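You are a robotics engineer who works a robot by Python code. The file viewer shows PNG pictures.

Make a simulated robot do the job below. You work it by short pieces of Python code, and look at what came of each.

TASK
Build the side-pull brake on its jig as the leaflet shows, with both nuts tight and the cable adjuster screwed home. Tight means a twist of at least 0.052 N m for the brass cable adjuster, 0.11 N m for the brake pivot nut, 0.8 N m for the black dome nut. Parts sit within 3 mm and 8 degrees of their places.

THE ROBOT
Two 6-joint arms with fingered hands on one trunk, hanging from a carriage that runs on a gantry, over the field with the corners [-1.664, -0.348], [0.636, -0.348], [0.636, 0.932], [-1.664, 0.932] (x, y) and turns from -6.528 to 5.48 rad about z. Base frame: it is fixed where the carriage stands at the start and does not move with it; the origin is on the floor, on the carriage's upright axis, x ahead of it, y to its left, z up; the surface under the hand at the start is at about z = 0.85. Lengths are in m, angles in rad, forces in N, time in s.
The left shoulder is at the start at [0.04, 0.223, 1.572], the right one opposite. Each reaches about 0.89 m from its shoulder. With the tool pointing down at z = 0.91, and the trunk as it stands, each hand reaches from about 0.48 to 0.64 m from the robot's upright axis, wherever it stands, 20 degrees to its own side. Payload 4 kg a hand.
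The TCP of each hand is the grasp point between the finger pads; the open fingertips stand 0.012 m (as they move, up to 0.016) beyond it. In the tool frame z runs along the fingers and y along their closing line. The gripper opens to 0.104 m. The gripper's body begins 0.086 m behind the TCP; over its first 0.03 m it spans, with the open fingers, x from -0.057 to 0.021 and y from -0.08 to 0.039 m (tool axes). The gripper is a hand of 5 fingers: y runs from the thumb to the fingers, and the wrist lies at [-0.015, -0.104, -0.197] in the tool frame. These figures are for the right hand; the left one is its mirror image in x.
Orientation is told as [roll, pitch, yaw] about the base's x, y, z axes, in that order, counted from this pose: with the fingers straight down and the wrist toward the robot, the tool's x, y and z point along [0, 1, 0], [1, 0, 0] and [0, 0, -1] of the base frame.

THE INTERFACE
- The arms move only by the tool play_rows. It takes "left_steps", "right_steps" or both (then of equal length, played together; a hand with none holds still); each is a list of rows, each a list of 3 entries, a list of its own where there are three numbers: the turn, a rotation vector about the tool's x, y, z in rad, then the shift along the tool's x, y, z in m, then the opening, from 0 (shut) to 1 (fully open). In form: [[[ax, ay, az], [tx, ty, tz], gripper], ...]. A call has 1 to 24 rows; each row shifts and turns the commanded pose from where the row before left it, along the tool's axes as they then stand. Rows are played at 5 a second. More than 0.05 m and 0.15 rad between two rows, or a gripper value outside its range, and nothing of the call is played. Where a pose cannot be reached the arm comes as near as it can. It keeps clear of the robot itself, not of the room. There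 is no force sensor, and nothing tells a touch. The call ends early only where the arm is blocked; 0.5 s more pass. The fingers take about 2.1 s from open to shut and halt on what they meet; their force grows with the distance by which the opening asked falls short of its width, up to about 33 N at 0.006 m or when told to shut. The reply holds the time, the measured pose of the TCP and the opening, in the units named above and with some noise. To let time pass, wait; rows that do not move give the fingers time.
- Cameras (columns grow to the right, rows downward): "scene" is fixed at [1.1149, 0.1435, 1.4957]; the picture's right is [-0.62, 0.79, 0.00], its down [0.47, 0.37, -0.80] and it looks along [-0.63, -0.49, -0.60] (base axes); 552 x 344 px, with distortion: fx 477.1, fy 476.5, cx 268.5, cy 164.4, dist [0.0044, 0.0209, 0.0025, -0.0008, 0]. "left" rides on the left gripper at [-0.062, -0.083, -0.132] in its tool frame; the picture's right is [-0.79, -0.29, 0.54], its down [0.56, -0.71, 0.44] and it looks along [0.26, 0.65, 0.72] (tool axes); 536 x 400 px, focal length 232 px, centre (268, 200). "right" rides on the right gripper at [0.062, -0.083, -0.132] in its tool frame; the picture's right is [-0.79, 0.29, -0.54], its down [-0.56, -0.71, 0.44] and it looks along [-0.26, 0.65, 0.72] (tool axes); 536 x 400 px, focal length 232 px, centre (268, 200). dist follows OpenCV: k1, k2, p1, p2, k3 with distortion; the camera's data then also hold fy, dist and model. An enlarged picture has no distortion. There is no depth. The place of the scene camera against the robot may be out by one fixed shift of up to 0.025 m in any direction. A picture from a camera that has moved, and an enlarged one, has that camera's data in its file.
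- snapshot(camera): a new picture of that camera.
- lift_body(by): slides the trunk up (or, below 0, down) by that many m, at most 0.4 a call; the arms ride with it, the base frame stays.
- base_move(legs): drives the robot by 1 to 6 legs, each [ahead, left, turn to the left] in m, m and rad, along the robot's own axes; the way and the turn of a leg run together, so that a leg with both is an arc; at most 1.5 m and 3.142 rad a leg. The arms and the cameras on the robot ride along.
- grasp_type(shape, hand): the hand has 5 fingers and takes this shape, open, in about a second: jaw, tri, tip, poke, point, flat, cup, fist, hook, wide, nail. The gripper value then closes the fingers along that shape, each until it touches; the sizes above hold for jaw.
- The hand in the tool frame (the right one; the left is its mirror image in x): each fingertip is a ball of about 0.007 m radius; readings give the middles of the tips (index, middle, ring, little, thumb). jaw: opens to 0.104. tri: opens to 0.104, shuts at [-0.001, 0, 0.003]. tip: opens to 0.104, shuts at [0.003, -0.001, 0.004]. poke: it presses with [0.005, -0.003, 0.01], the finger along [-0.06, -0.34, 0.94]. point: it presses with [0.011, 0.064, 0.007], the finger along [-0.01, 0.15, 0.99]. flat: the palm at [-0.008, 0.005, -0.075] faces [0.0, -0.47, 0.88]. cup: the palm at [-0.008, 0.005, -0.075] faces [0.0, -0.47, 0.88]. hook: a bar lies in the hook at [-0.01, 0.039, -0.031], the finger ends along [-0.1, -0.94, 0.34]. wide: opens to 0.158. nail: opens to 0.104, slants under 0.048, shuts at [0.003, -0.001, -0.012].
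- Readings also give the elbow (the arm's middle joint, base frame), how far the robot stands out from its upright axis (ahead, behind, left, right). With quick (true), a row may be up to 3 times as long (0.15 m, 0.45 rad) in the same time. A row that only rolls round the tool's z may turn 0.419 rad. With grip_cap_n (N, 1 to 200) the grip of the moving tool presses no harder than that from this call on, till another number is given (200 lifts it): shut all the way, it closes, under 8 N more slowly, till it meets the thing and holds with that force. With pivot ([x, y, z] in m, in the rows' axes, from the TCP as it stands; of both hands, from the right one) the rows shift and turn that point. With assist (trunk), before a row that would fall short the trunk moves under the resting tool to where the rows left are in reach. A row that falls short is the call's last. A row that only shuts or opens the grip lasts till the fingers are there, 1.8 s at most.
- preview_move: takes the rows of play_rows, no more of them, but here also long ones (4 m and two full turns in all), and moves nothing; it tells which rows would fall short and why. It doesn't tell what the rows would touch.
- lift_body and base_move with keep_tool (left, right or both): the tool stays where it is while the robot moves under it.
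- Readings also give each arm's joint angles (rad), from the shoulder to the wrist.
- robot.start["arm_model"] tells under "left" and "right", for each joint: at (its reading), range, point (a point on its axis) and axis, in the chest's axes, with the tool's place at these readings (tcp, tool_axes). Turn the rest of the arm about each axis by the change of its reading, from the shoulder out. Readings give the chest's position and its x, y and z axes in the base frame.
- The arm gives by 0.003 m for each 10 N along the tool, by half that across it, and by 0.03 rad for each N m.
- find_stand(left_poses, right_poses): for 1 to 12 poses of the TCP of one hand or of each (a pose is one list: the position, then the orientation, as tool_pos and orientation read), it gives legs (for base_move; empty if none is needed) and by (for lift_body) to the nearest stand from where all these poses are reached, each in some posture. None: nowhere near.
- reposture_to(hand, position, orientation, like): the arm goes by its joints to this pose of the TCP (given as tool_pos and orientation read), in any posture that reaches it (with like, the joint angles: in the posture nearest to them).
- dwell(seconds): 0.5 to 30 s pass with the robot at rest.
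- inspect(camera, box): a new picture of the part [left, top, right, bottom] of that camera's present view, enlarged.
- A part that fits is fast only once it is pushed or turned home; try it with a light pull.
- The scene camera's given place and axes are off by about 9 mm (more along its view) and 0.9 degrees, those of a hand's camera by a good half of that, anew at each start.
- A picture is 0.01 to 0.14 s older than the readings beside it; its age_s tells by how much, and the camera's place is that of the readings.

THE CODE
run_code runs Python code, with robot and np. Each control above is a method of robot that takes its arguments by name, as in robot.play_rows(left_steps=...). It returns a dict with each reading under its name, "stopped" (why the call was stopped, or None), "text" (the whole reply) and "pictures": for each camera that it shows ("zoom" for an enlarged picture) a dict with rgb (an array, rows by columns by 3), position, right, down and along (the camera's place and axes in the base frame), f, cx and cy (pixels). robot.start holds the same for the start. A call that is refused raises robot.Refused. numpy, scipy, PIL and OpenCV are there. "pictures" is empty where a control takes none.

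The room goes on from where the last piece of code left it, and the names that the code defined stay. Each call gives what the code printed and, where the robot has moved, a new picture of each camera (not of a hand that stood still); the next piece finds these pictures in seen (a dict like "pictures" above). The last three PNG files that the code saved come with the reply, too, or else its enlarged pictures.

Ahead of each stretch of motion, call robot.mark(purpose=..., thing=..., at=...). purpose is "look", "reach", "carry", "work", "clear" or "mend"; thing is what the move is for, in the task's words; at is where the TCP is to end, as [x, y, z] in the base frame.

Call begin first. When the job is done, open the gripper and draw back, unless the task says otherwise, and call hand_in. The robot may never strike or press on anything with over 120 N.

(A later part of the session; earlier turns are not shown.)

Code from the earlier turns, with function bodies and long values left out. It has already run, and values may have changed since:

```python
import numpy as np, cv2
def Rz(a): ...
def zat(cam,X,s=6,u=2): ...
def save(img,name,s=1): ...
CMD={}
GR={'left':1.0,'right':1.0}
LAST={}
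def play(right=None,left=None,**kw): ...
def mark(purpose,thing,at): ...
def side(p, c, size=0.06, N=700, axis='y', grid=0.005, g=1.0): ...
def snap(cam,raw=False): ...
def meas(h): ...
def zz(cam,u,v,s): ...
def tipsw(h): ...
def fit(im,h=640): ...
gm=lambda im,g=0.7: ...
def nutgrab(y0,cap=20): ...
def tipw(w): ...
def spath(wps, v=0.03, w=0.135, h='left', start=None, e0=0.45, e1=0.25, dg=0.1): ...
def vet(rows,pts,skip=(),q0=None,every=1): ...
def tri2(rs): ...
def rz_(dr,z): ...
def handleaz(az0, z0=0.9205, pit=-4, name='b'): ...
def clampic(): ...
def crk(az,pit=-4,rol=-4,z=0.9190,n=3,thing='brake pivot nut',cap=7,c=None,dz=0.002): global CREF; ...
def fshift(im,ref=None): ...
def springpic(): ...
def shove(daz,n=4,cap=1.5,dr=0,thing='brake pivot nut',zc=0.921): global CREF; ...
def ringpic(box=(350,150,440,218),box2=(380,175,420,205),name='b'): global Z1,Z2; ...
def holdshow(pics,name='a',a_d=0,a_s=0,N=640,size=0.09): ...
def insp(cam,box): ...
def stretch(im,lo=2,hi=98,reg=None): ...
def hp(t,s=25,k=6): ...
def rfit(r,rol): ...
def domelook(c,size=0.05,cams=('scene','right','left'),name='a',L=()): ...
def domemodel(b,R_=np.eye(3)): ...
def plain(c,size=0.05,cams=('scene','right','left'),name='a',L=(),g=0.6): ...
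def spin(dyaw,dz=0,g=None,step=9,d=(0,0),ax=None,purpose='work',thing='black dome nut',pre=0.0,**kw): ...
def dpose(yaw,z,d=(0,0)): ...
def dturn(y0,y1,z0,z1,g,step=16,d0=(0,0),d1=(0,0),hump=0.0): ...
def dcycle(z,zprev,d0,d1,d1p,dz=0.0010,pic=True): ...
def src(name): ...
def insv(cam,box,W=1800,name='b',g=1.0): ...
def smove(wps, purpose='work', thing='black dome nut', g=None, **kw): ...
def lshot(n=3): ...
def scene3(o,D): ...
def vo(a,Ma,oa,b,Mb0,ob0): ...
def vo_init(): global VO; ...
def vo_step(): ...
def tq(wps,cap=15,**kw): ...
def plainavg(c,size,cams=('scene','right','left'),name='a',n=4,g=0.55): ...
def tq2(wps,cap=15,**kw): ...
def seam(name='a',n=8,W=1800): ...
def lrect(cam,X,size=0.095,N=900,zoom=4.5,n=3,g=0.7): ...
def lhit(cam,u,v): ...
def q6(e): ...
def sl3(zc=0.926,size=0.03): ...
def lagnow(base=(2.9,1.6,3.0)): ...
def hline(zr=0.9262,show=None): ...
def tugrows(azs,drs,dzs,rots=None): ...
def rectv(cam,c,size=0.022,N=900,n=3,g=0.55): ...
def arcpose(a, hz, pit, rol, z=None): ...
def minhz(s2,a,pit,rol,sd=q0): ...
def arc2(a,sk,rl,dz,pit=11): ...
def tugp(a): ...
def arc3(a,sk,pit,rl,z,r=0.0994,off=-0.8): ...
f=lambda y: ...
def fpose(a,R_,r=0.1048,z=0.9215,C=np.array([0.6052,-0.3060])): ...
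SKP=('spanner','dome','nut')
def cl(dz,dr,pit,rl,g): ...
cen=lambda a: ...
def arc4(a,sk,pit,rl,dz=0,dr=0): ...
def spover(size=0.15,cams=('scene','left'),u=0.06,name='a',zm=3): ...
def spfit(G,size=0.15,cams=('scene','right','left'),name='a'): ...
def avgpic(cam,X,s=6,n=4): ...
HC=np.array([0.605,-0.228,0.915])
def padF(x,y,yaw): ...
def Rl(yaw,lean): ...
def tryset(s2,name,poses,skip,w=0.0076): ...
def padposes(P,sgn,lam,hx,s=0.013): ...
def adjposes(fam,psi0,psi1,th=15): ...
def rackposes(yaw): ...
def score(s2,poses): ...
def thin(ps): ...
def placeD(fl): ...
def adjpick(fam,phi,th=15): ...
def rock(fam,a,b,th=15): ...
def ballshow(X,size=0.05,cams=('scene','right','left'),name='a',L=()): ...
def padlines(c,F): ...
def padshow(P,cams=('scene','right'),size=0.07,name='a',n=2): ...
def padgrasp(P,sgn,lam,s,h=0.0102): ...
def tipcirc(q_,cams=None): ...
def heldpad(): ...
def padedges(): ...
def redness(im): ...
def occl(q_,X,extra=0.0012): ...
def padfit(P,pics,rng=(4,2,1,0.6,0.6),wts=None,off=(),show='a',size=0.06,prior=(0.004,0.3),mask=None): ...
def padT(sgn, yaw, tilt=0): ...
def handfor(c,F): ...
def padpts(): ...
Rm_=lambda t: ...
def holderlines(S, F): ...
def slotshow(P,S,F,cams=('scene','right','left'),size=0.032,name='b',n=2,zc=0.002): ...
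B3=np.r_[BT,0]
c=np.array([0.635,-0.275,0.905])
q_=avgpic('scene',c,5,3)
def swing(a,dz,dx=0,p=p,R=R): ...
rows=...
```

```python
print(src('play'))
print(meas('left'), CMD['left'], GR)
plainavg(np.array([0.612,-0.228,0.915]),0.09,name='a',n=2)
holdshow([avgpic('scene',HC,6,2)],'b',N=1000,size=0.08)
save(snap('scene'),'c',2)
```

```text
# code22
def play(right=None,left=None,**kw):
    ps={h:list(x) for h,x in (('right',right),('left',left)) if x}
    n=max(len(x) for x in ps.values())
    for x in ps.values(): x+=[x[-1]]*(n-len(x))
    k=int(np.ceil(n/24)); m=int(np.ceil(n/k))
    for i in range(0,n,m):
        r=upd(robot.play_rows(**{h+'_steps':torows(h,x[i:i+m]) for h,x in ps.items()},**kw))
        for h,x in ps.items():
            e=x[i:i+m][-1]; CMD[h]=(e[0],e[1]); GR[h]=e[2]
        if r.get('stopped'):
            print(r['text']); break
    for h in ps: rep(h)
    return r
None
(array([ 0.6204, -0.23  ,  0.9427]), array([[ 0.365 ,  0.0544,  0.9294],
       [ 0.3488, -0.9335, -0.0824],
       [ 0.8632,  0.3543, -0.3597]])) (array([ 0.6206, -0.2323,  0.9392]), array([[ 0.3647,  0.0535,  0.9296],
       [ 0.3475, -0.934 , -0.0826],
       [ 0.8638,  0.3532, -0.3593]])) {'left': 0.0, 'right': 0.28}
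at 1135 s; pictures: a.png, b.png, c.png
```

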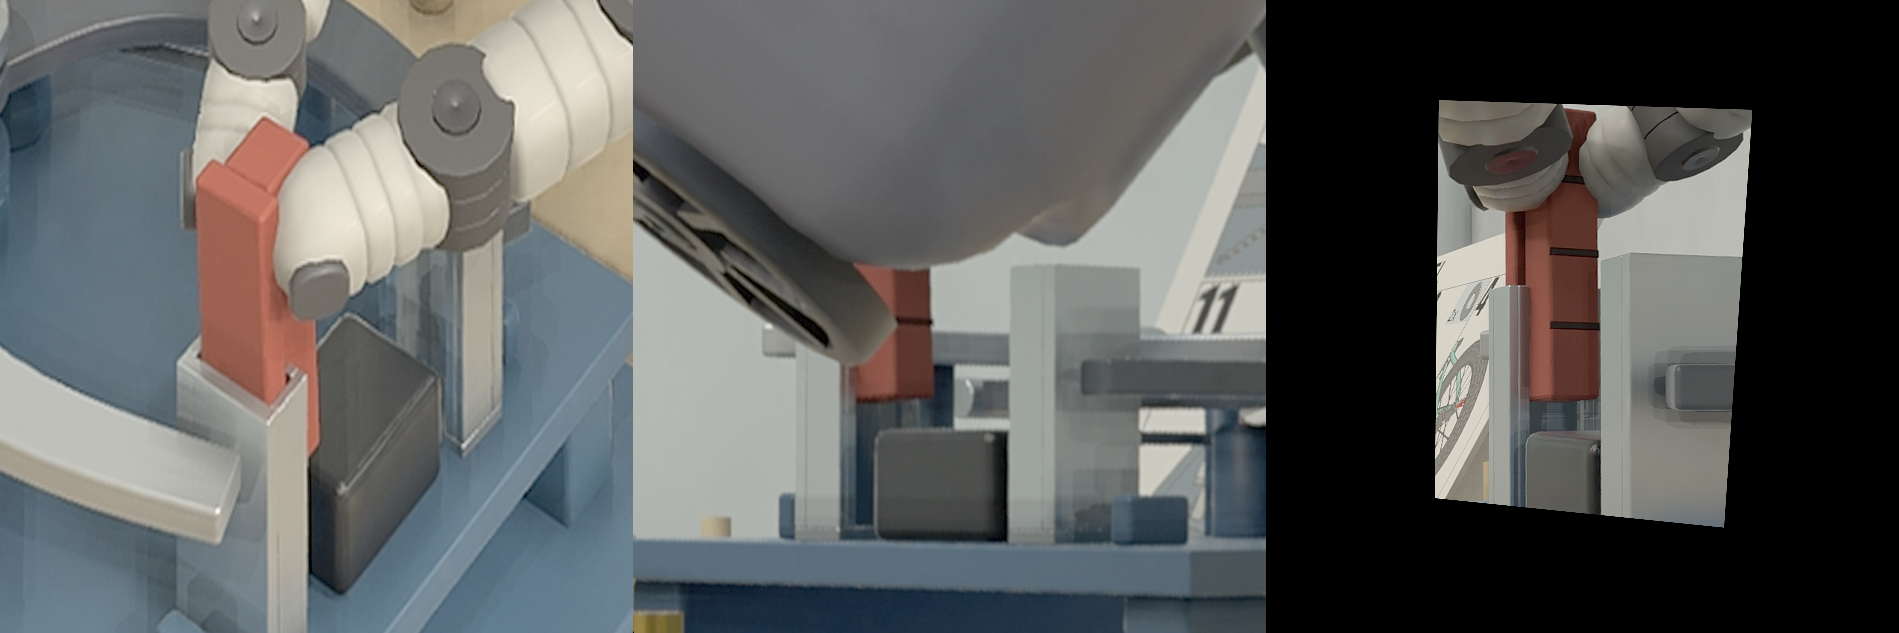

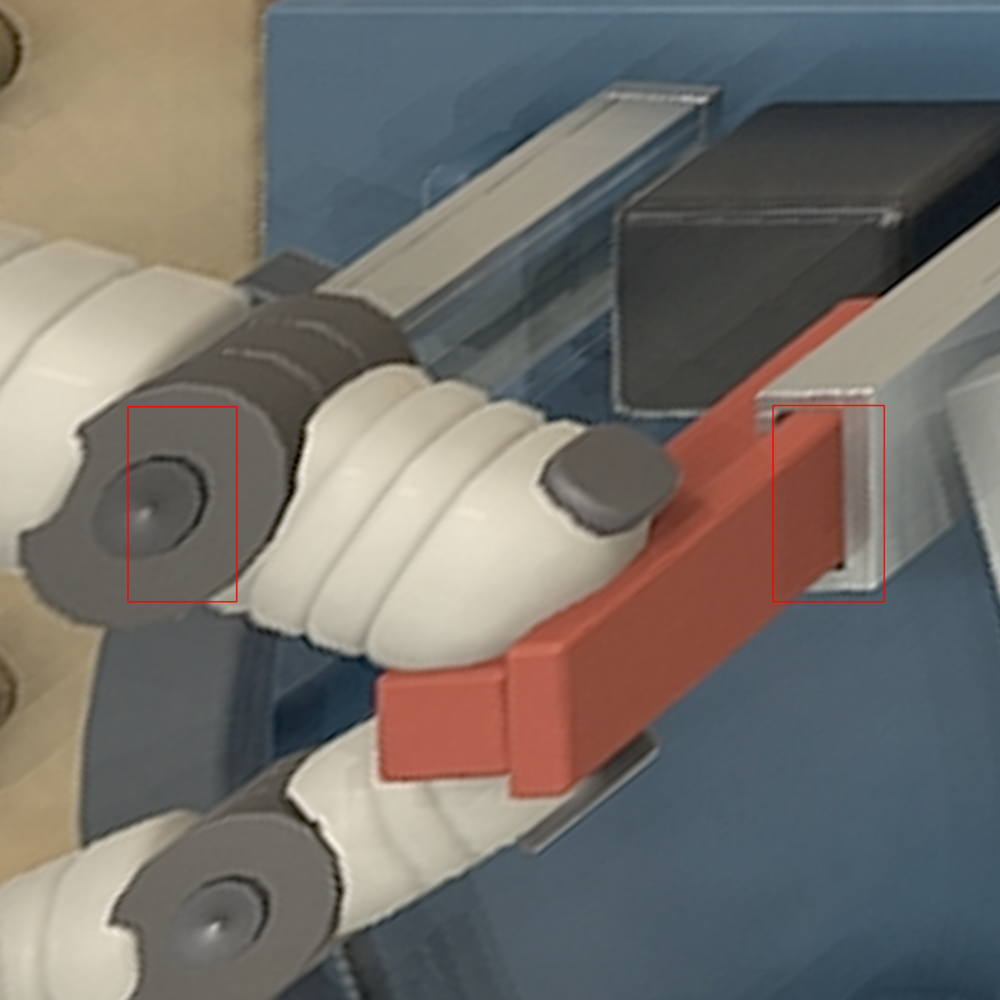

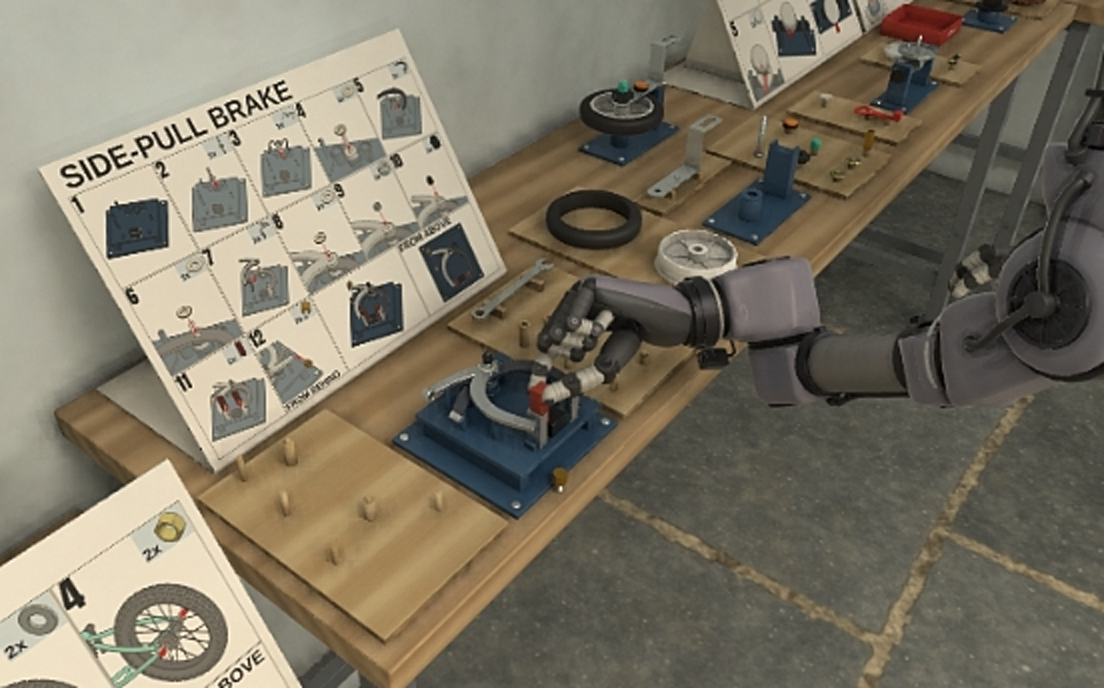

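```python
P=snap('scene')
ims=[]
for (u,v) in [(120,203),(147,183),(189,157),(227,130)]:
    q=zz('scene',u,v,6); ims.append(q['rgb'])
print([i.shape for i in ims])
save(np.vstack([np.hstack(ims[:2]),np.hstack(ims[2:])]),'a',1.7)
print(src('zz')); print(src('clear')); print(src('tipw')); print(src('tipsw'))
```

```text
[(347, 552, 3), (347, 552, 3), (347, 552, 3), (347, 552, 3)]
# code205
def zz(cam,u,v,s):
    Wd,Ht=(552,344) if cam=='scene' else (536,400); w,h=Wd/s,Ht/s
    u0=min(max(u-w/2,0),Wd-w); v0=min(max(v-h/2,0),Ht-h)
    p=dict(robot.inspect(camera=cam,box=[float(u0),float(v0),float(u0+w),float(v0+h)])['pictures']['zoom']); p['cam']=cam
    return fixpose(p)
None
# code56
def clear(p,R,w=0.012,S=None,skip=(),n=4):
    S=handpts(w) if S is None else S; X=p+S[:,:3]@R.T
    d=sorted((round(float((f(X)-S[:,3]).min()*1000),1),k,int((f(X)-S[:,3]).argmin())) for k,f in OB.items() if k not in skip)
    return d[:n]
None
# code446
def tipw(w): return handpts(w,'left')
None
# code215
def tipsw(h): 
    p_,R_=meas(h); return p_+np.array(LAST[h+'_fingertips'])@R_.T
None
at 1135 s; pictures: a.png
```

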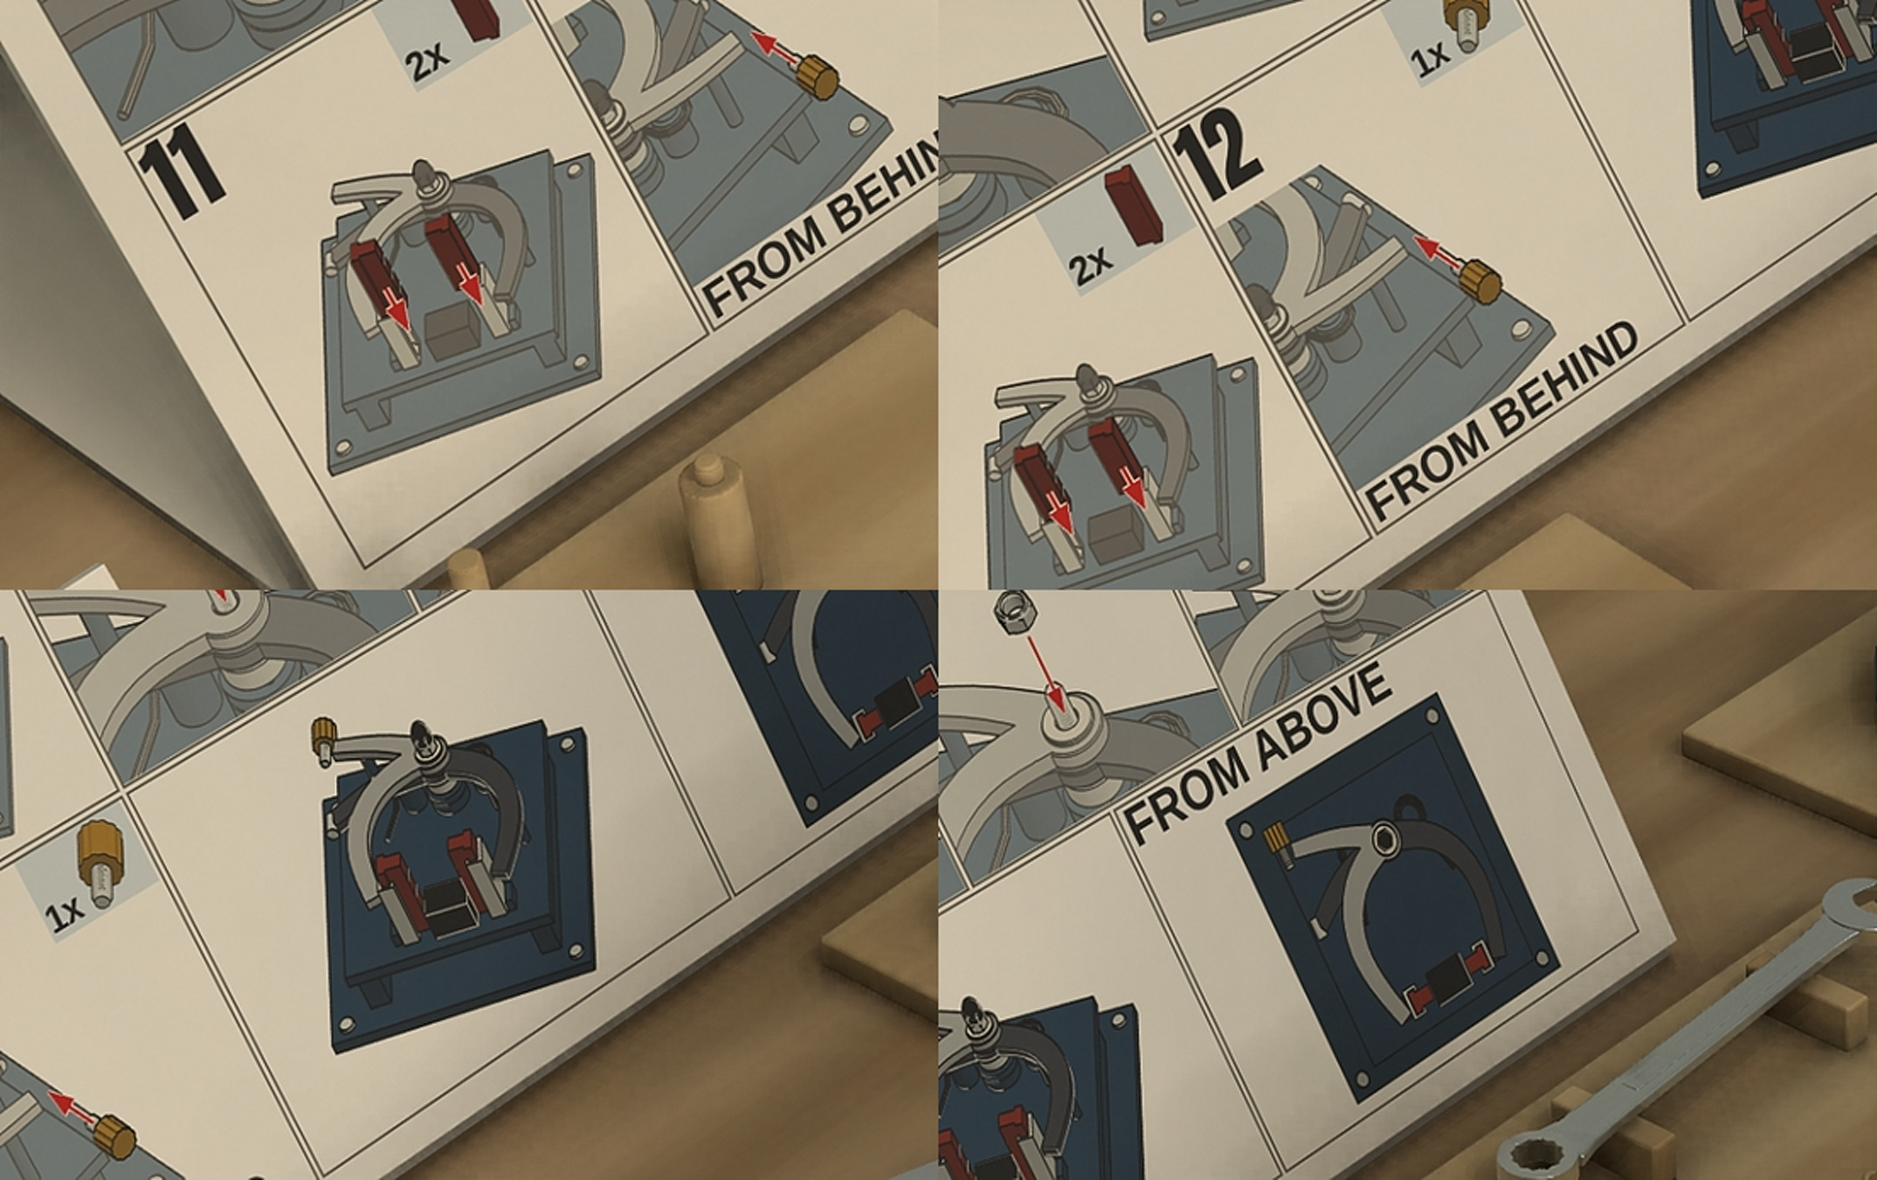

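```python
p0,R0_=CMD['left']
pe=p0+np.array([-0.0003,0.0,-0.008])
mark('work','red brake pad, into the silver arm\'s holder',pe)
rows=[(p0+(pe-p0)*f,R0_,0.0) for f in (0.2,0.45,0.7,0.9,1.0)]
r=play(left=rows,grip_cap_n=10)
print(meas('left')[0])
plainavg(np.array([0.618,-0.228,0.912]),0.07,name='a',n=2)
```

```text
left t=1136.5 pos [ 0.6196 -0.2308  0.9343] rpy [ 67.4 -20.8 -86.8] w 0.0029 err mm [-0.8  1.6  3.1] deg [-0.08  0.   -0.05] q [-0.41  0.2   1.29 -1.46 -1.29  1.22] zc 1.4722
[ 0.6196 -0.2308  0.9343]
at 1137 s; pictures: scene, left, a.png
```

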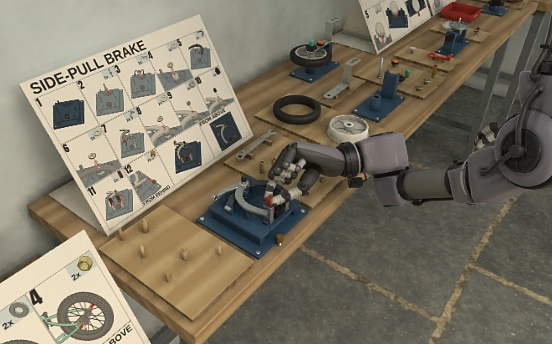

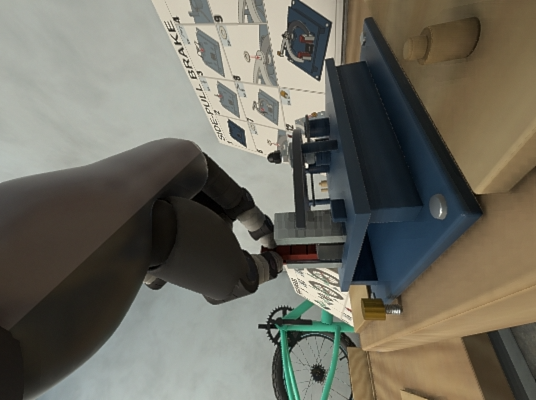

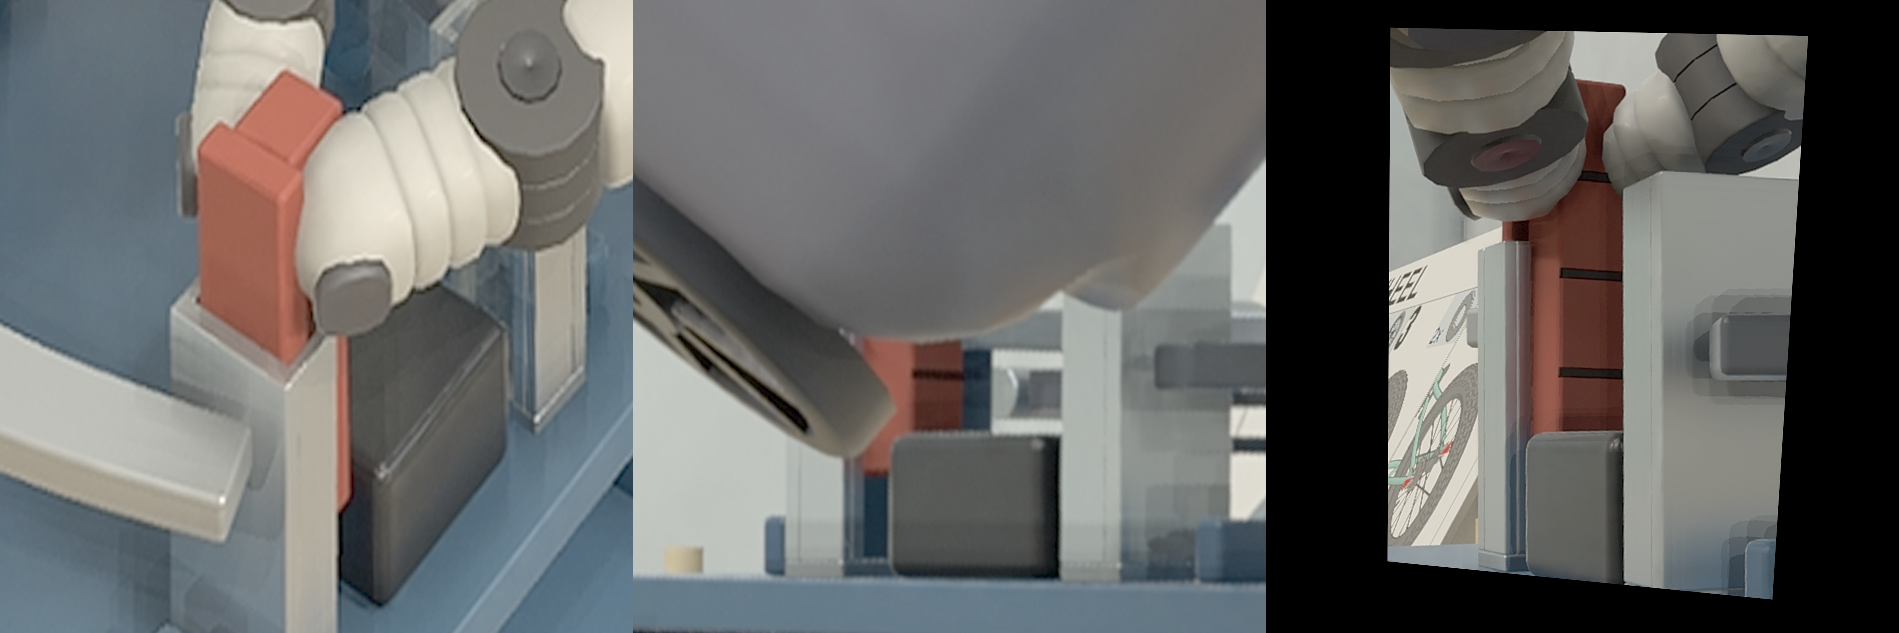

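```python
p0,R0_=CMD['left']
mark('clear','red brake pad, let go in the silver holder',p0+[0,0,0.002])
rows=[(p0,R0_,0.08),(p0,R0_,0.15),(p0+[0,0,0.001],R0_,0.2),(p0+[0,0,0.002],R0_,0.2)]
r=play(left=rows)
print(meas('left')[0])
plainavg(np.array([0.618,-0.228,0.912]),0.07,name='a',n=2)
```

```text
left t=1138.4 pos [ 0.62   -0.2304  0.9346] rpy [ 67.4 -20.7 -86.7] w 0.0207 err mm [-0.3  1.9  1.4] deg [-0.01  0.05 -0.01] q [-0.41  0.2   1.29 -1.46 -1.29  1.21] zc 1.4722
[ 0.62   -0.2304  0.9346]
at 1138 s; pictures: scene, left, a.png
```

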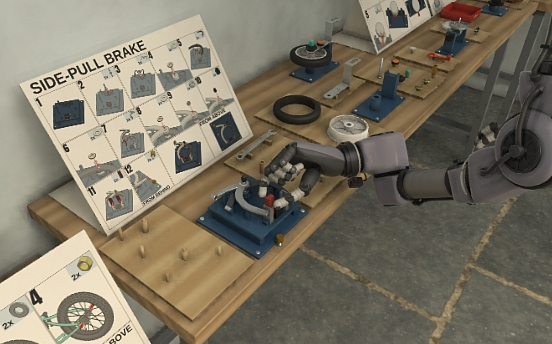

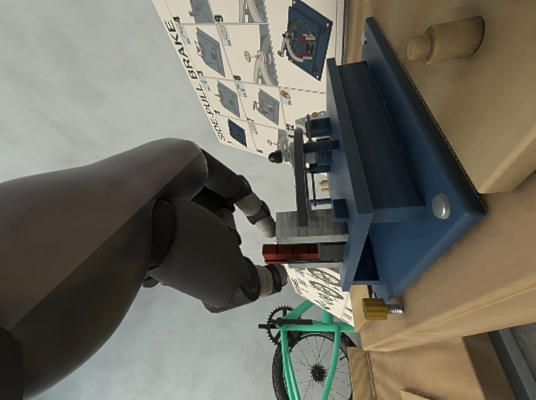

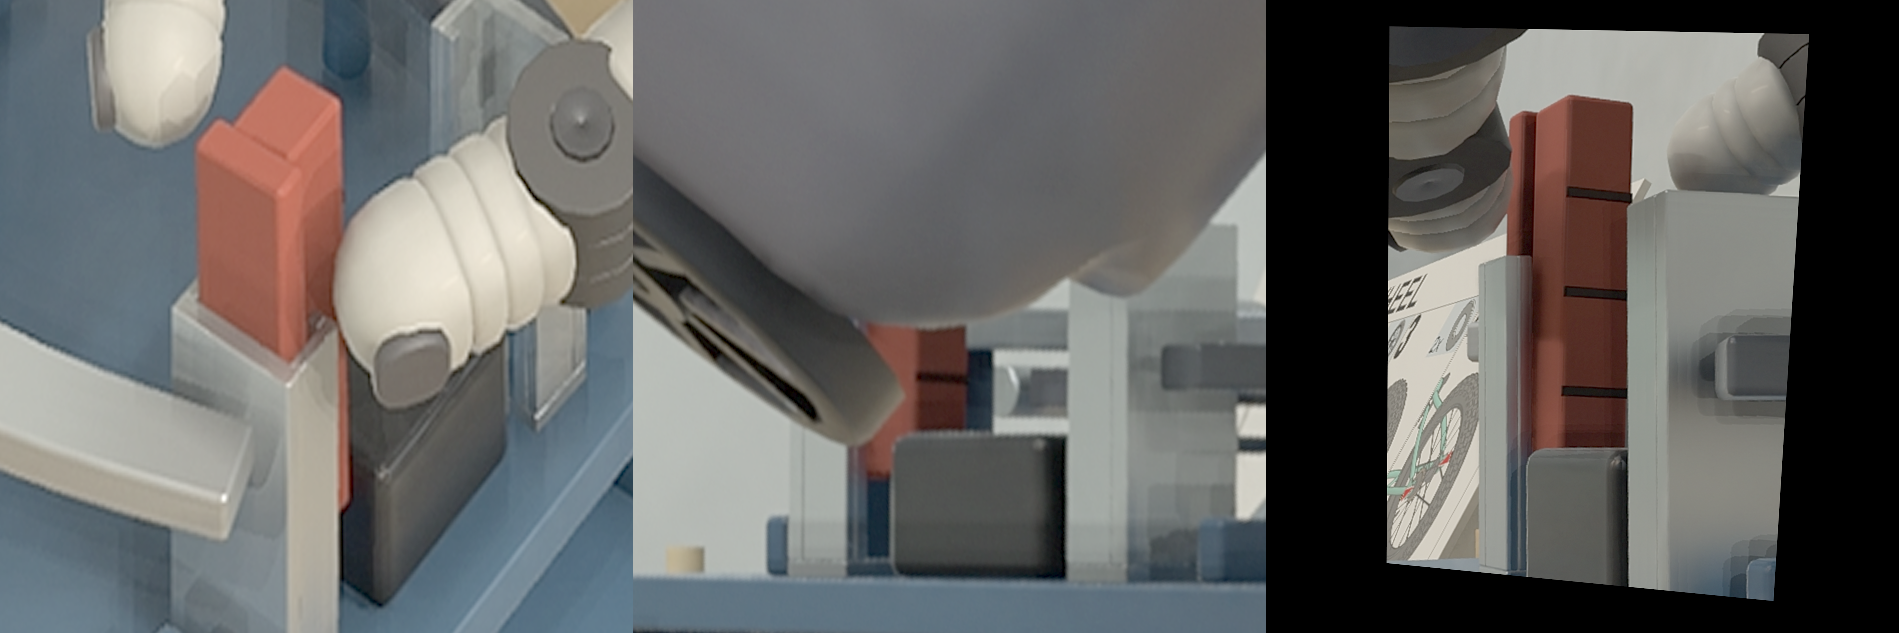

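```python
print(tipsw('left').round(4))
Pn=padfit(heldpad(),[zat('scene',np.r_[0.623,-0.229,0.92],6,1),zat('right',np.r_[0.623,-0.229,0.92],6,1),zat('left',np.r_[0.623,-0.229,0.92],4,1)],off=(2,))
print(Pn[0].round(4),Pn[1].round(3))
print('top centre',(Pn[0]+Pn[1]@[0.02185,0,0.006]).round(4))
print(src('handpts'))
```

```text
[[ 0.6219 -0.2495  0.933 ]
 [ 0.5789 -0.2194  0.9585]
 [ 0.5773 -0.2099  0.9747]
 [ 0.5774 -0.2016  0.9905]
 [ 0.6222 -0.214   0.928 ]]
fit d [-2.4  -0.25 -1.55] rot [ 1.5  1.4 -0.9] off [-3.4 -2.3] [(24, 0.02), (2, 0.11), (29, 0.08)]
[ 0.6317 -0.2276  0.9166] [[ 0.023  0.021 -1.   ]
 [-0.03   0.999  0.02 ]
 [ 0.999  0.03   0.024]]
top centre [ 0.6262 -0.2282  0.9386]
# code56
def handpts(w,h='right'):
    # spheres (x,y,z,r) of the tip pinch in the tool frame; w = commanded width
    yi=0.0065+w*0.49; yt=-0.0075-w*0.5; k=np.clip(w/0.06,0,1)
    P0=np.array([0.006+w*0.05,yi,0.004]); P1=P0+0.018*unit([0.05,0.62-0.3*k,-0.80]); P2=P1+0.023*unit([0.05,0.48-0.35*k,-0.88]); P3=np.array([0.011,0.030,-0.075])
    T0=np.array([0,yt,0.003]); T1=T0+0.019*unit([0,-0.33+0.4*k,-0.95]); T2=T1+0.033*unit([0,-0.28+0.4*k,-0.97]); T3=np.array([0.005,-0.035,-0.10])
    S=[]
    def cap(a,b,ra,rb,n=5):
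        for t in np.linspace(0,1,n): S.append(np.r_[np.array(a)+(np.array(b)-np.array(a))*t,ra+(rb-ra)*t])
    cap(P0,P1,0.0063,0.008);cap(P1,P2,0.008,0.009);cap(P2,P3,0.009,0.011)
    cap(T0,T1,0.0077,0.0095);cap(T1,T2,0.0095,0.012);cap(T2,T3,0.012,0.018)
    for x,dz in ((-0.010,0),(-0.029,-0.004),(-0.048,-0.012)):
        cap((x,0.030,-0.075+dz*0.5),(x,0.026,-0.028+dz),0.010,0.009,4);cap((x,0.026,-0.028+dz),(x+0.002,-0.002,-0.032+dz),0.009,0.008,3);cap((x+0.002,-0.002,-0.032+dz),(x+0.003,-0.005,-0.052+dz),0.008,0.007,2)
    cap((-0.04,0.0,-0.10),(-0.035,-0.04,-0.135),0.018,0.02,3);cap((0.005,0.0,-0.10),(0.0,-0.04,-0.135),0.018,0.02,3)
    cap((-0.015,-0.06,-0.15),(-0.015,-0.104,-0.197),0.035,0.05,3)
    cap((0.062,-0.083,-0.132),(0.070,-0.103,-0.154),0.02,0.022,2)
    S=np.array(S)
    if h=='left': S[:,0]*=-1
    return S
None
at 1138 s; pictures: a.png
```

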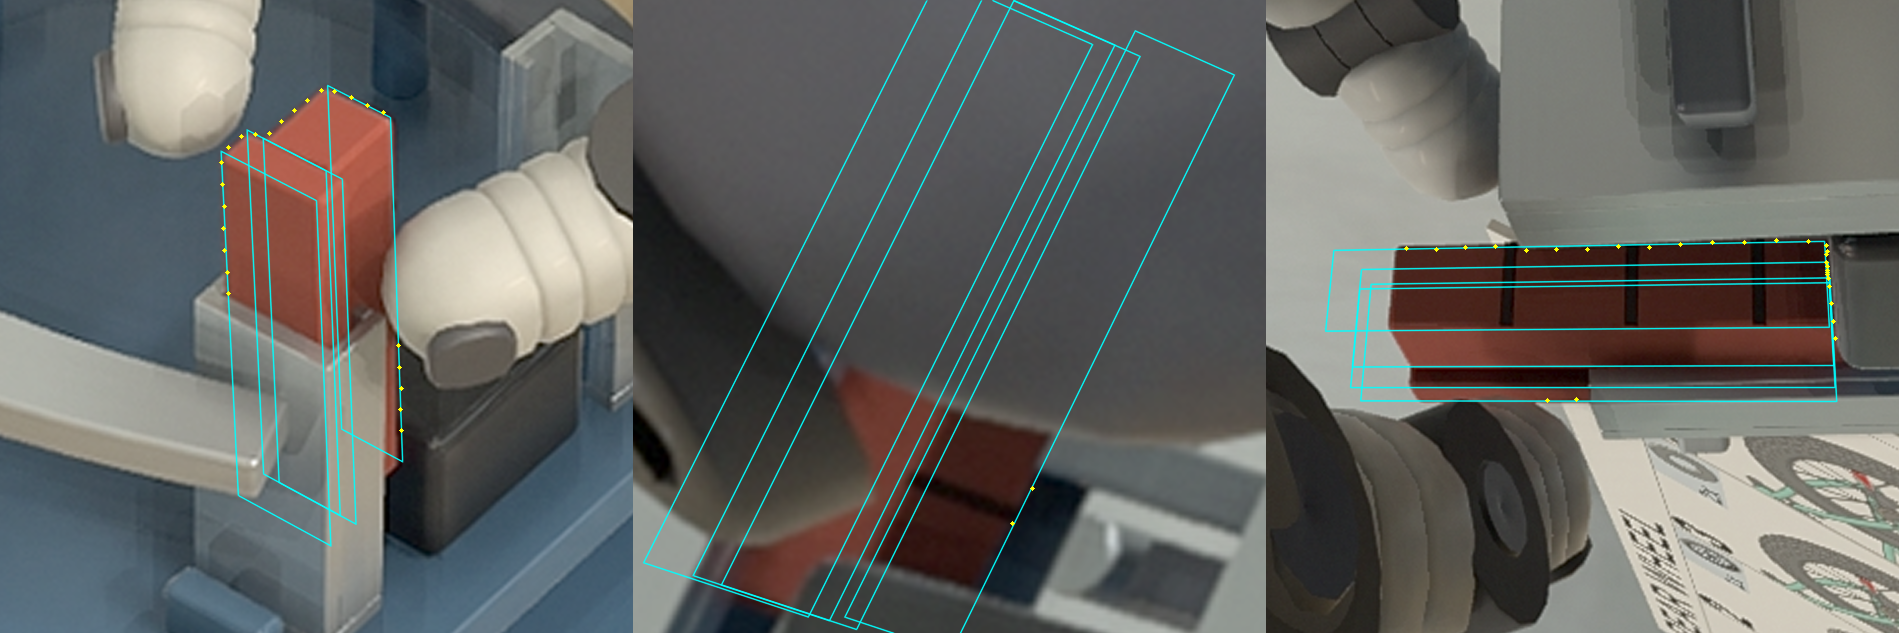

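```python
p0,R0_=CMD['left']; pa=p0+[0.005,-0.0177,0.0215]; pb=pa+[0,0,-0.0135]
mark('work','red brake pad, pressed home in the silver holder',pb)
rows=spath([(p0+[0.0005,-0.001,0.012],R0_,0.2),(p0+[0.003,-0.009,0.0225],R0_,0.2),(pa,R0_,0.2)],v=0.008)
print(len(rows)); vet(rows,lambda g:tipw(g*0.104),skip=tuple(SKP)+('pad1',))
r=play(left=rows)
print(tipsw('left')[[0,4]].round(4))
plainavg(np.array([0.622,-0.228,0.925]),0.07,name='a',n=1)
```

```text
7
7 rows, step [0.007 0.   ] min margin 0.37 q end [-0.4   0.23  1.34 -1.42 -1.29  1.14]
  clear [(2.5, 'holderL'), (7.4, 'holderL'), (13.4, 'holderL'), (18.5, 'holderL'), (19.3, 'holderL'), (18.8, 'holderL'), (18.4, 'holderL')]
left t=1140.2 pos [ 0.626  -0.248   0.9561] rpy [ 67.4 -20.6 -86.7] w 0.0208 err mm [0.7 2.  1.4] deg [0.05 0.05 0.04] q [-0.41  0.24  1.36 -1.4  -1.29  1.14] zc 1.4722
[[ 0.6279 -0.267   0.9545]
 [ 0.6282 -0.2315  0.9495]]
at 1140 s; pictures: scene, left, a.png
```

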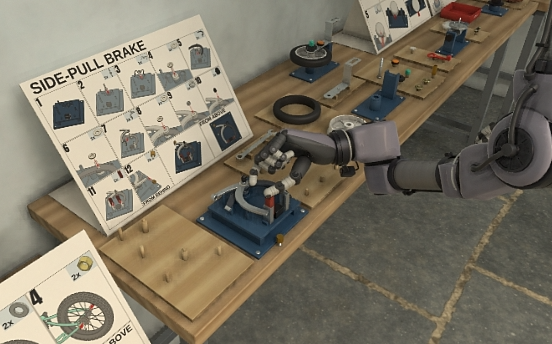

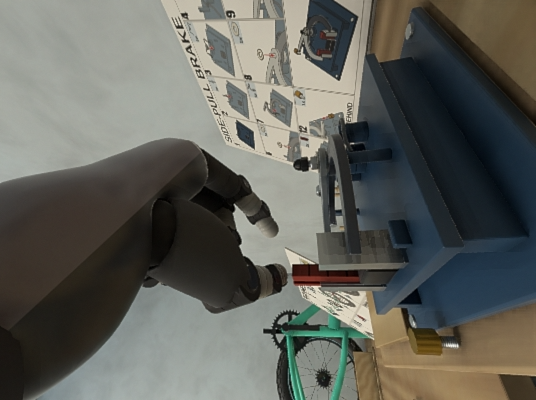

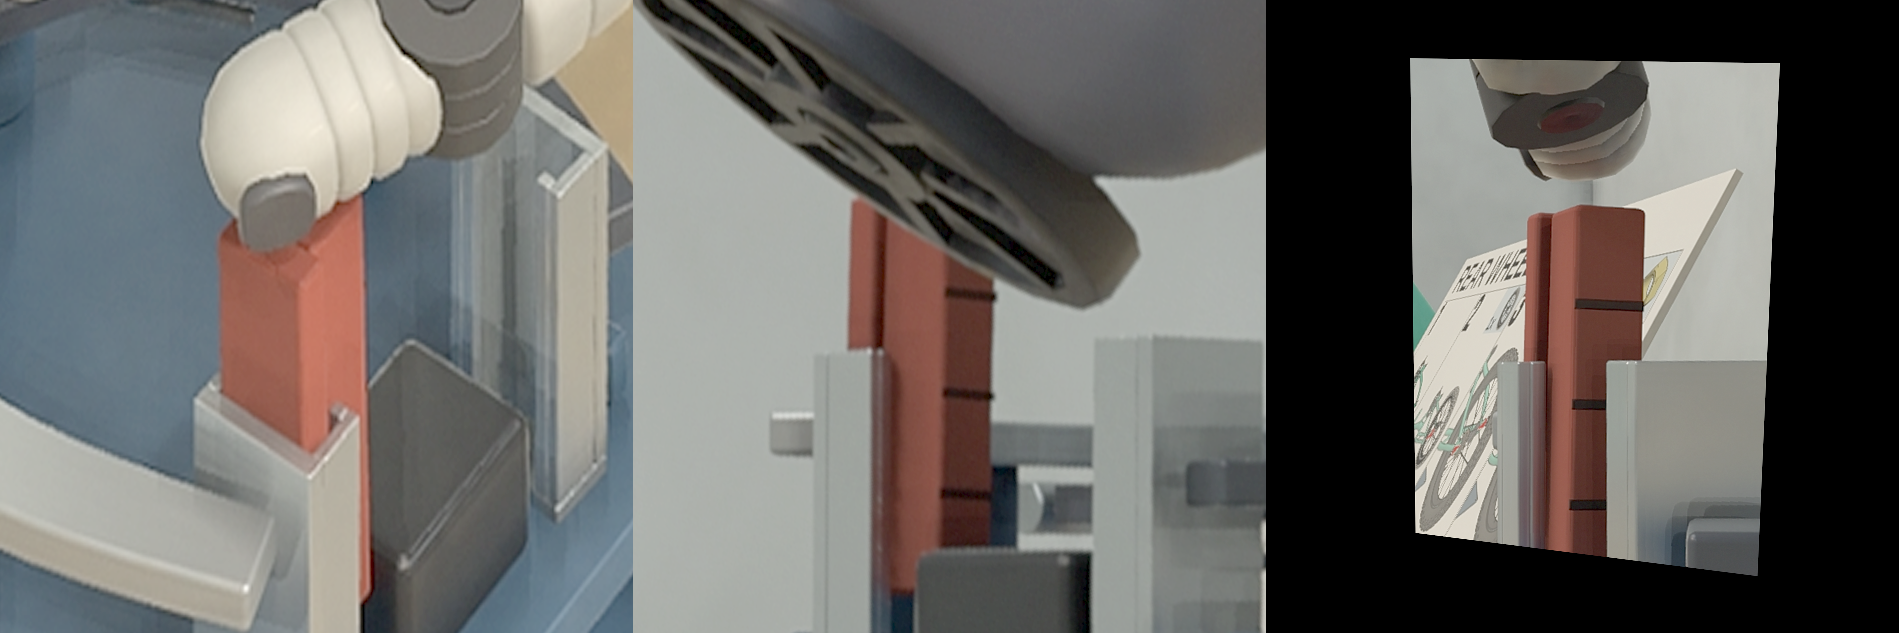

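```python
pa,R0_=CMD['left']; pb=pa+[0,0,-0.015]
mark('work','red brake pad, pressed home in the silver holder',pb)
rows=spath([(pb,R0_,0.2)],v=0.003)
print(len(rows)); vet(rows,lambda g:tipw(g*0.104),skip=tuple(SKP)+('pad1',),every=3)
r=play(left=rows)
print(tipsw('left')[[0,4]].round(4), np.array(LAST['left_fingertips'])[4])
plainavg(np.array([0.622,-0.228,0.910]),0.07,name='a',n=1)
```

```text
8
8 rows, step [0.003 0.   ] min margin 0.4 q end [-0.37  0.22  1.27 -1.44 -1.28  1.19]
  clear [(17.3, 'holderL'), (10.1, 'holderL'), (4.0, 'holderL')]
left t=1142.0 pos [ 0.6265 -0.2478  0.9424] rpy [ 67.5 -20.7 -86.7] w 0.0211 err mm [1.2 2.2 2.8] deg [ 0.02 -0.07  0.01] q [-0.39  0.23  1.3  -1.43 -1.28  1.18] zc 1.4723
[[ 0.6284 -0.2668  0.9408]
 [ 0.6295 -0.2314  0.9359]] [ 0.0011 -0.0175  0.0038]
at 1142 s; pictures: scene, left, a.png
```

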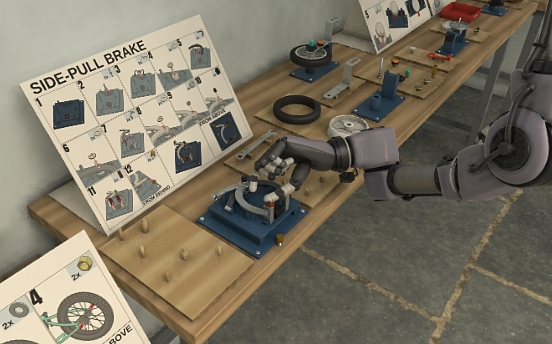

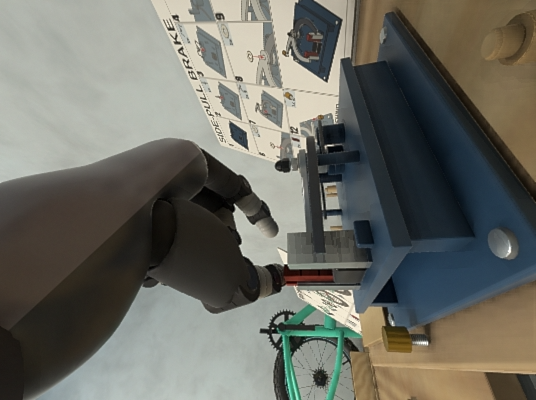

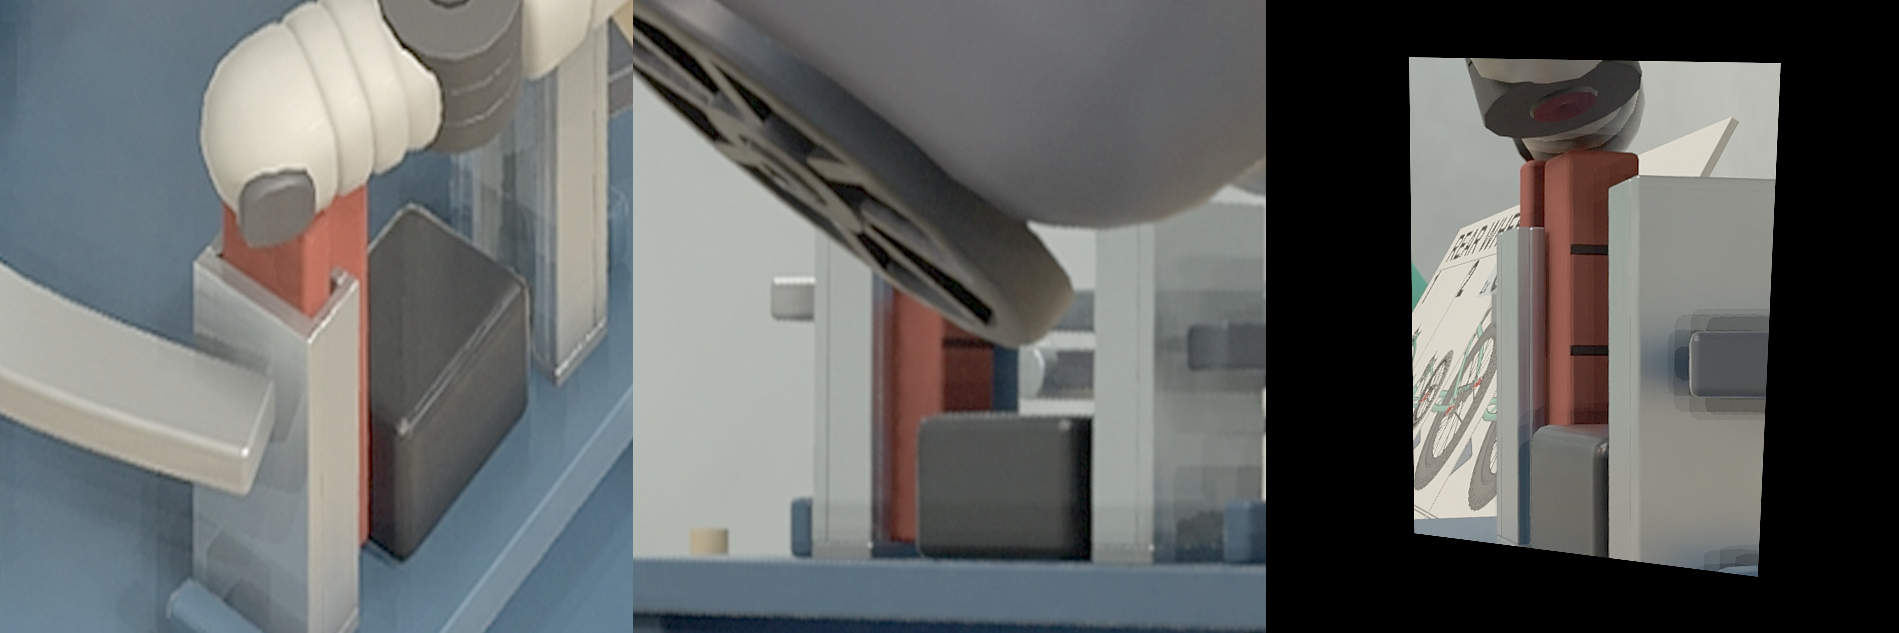

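```python
A0=side(avgpic('right',np.r_[0.626,-0.222,0.89],6,2),[0.626,-0.222,0.89],0.03,600,axis='v',grid=0,g=0.6)
pa,R0_=CMD['left']; pb=pa+[0,0,-0.0017]
r=play(left=[(pa+[0,0,-0.0009],R0_,0.2),(pb,R0_,0.2)])
print(tipsw('left')[[0,4]].round(4), np.array(LAST['left_fingertips'])[4])
A1=side(avgpic('right',np.r_[0.626,-0.222,0.89],6,2),[0.626,-0.222,0.89],0.03,600,axis='v',grid=0,g=0.6)
save(np.hstack([A0,A1]),'b')
plainavg(np.array([0.622,-0.228,0.910]),0.07,name='a',n=1)
```

```text
left t=1142.9 pos [ 0.6261 -0.248   0.9406] rpy [ 67.5 -20.6 -86.7] w 0.0221 err mm [0.8 2.  2.6] deg [ 0.05 -0.03  0.01] q [-0.39  0.23  1.29 -1.43 -1.28  1.18] zc 1.4723
[[ 0.628  -0.267   0.939 ]
 [ 0.6291 -0.2316  0.934 ]] [ 0.0011 -0.0175  0.0038]
at 1143 s; pictures: scene, b.png, a.png
```

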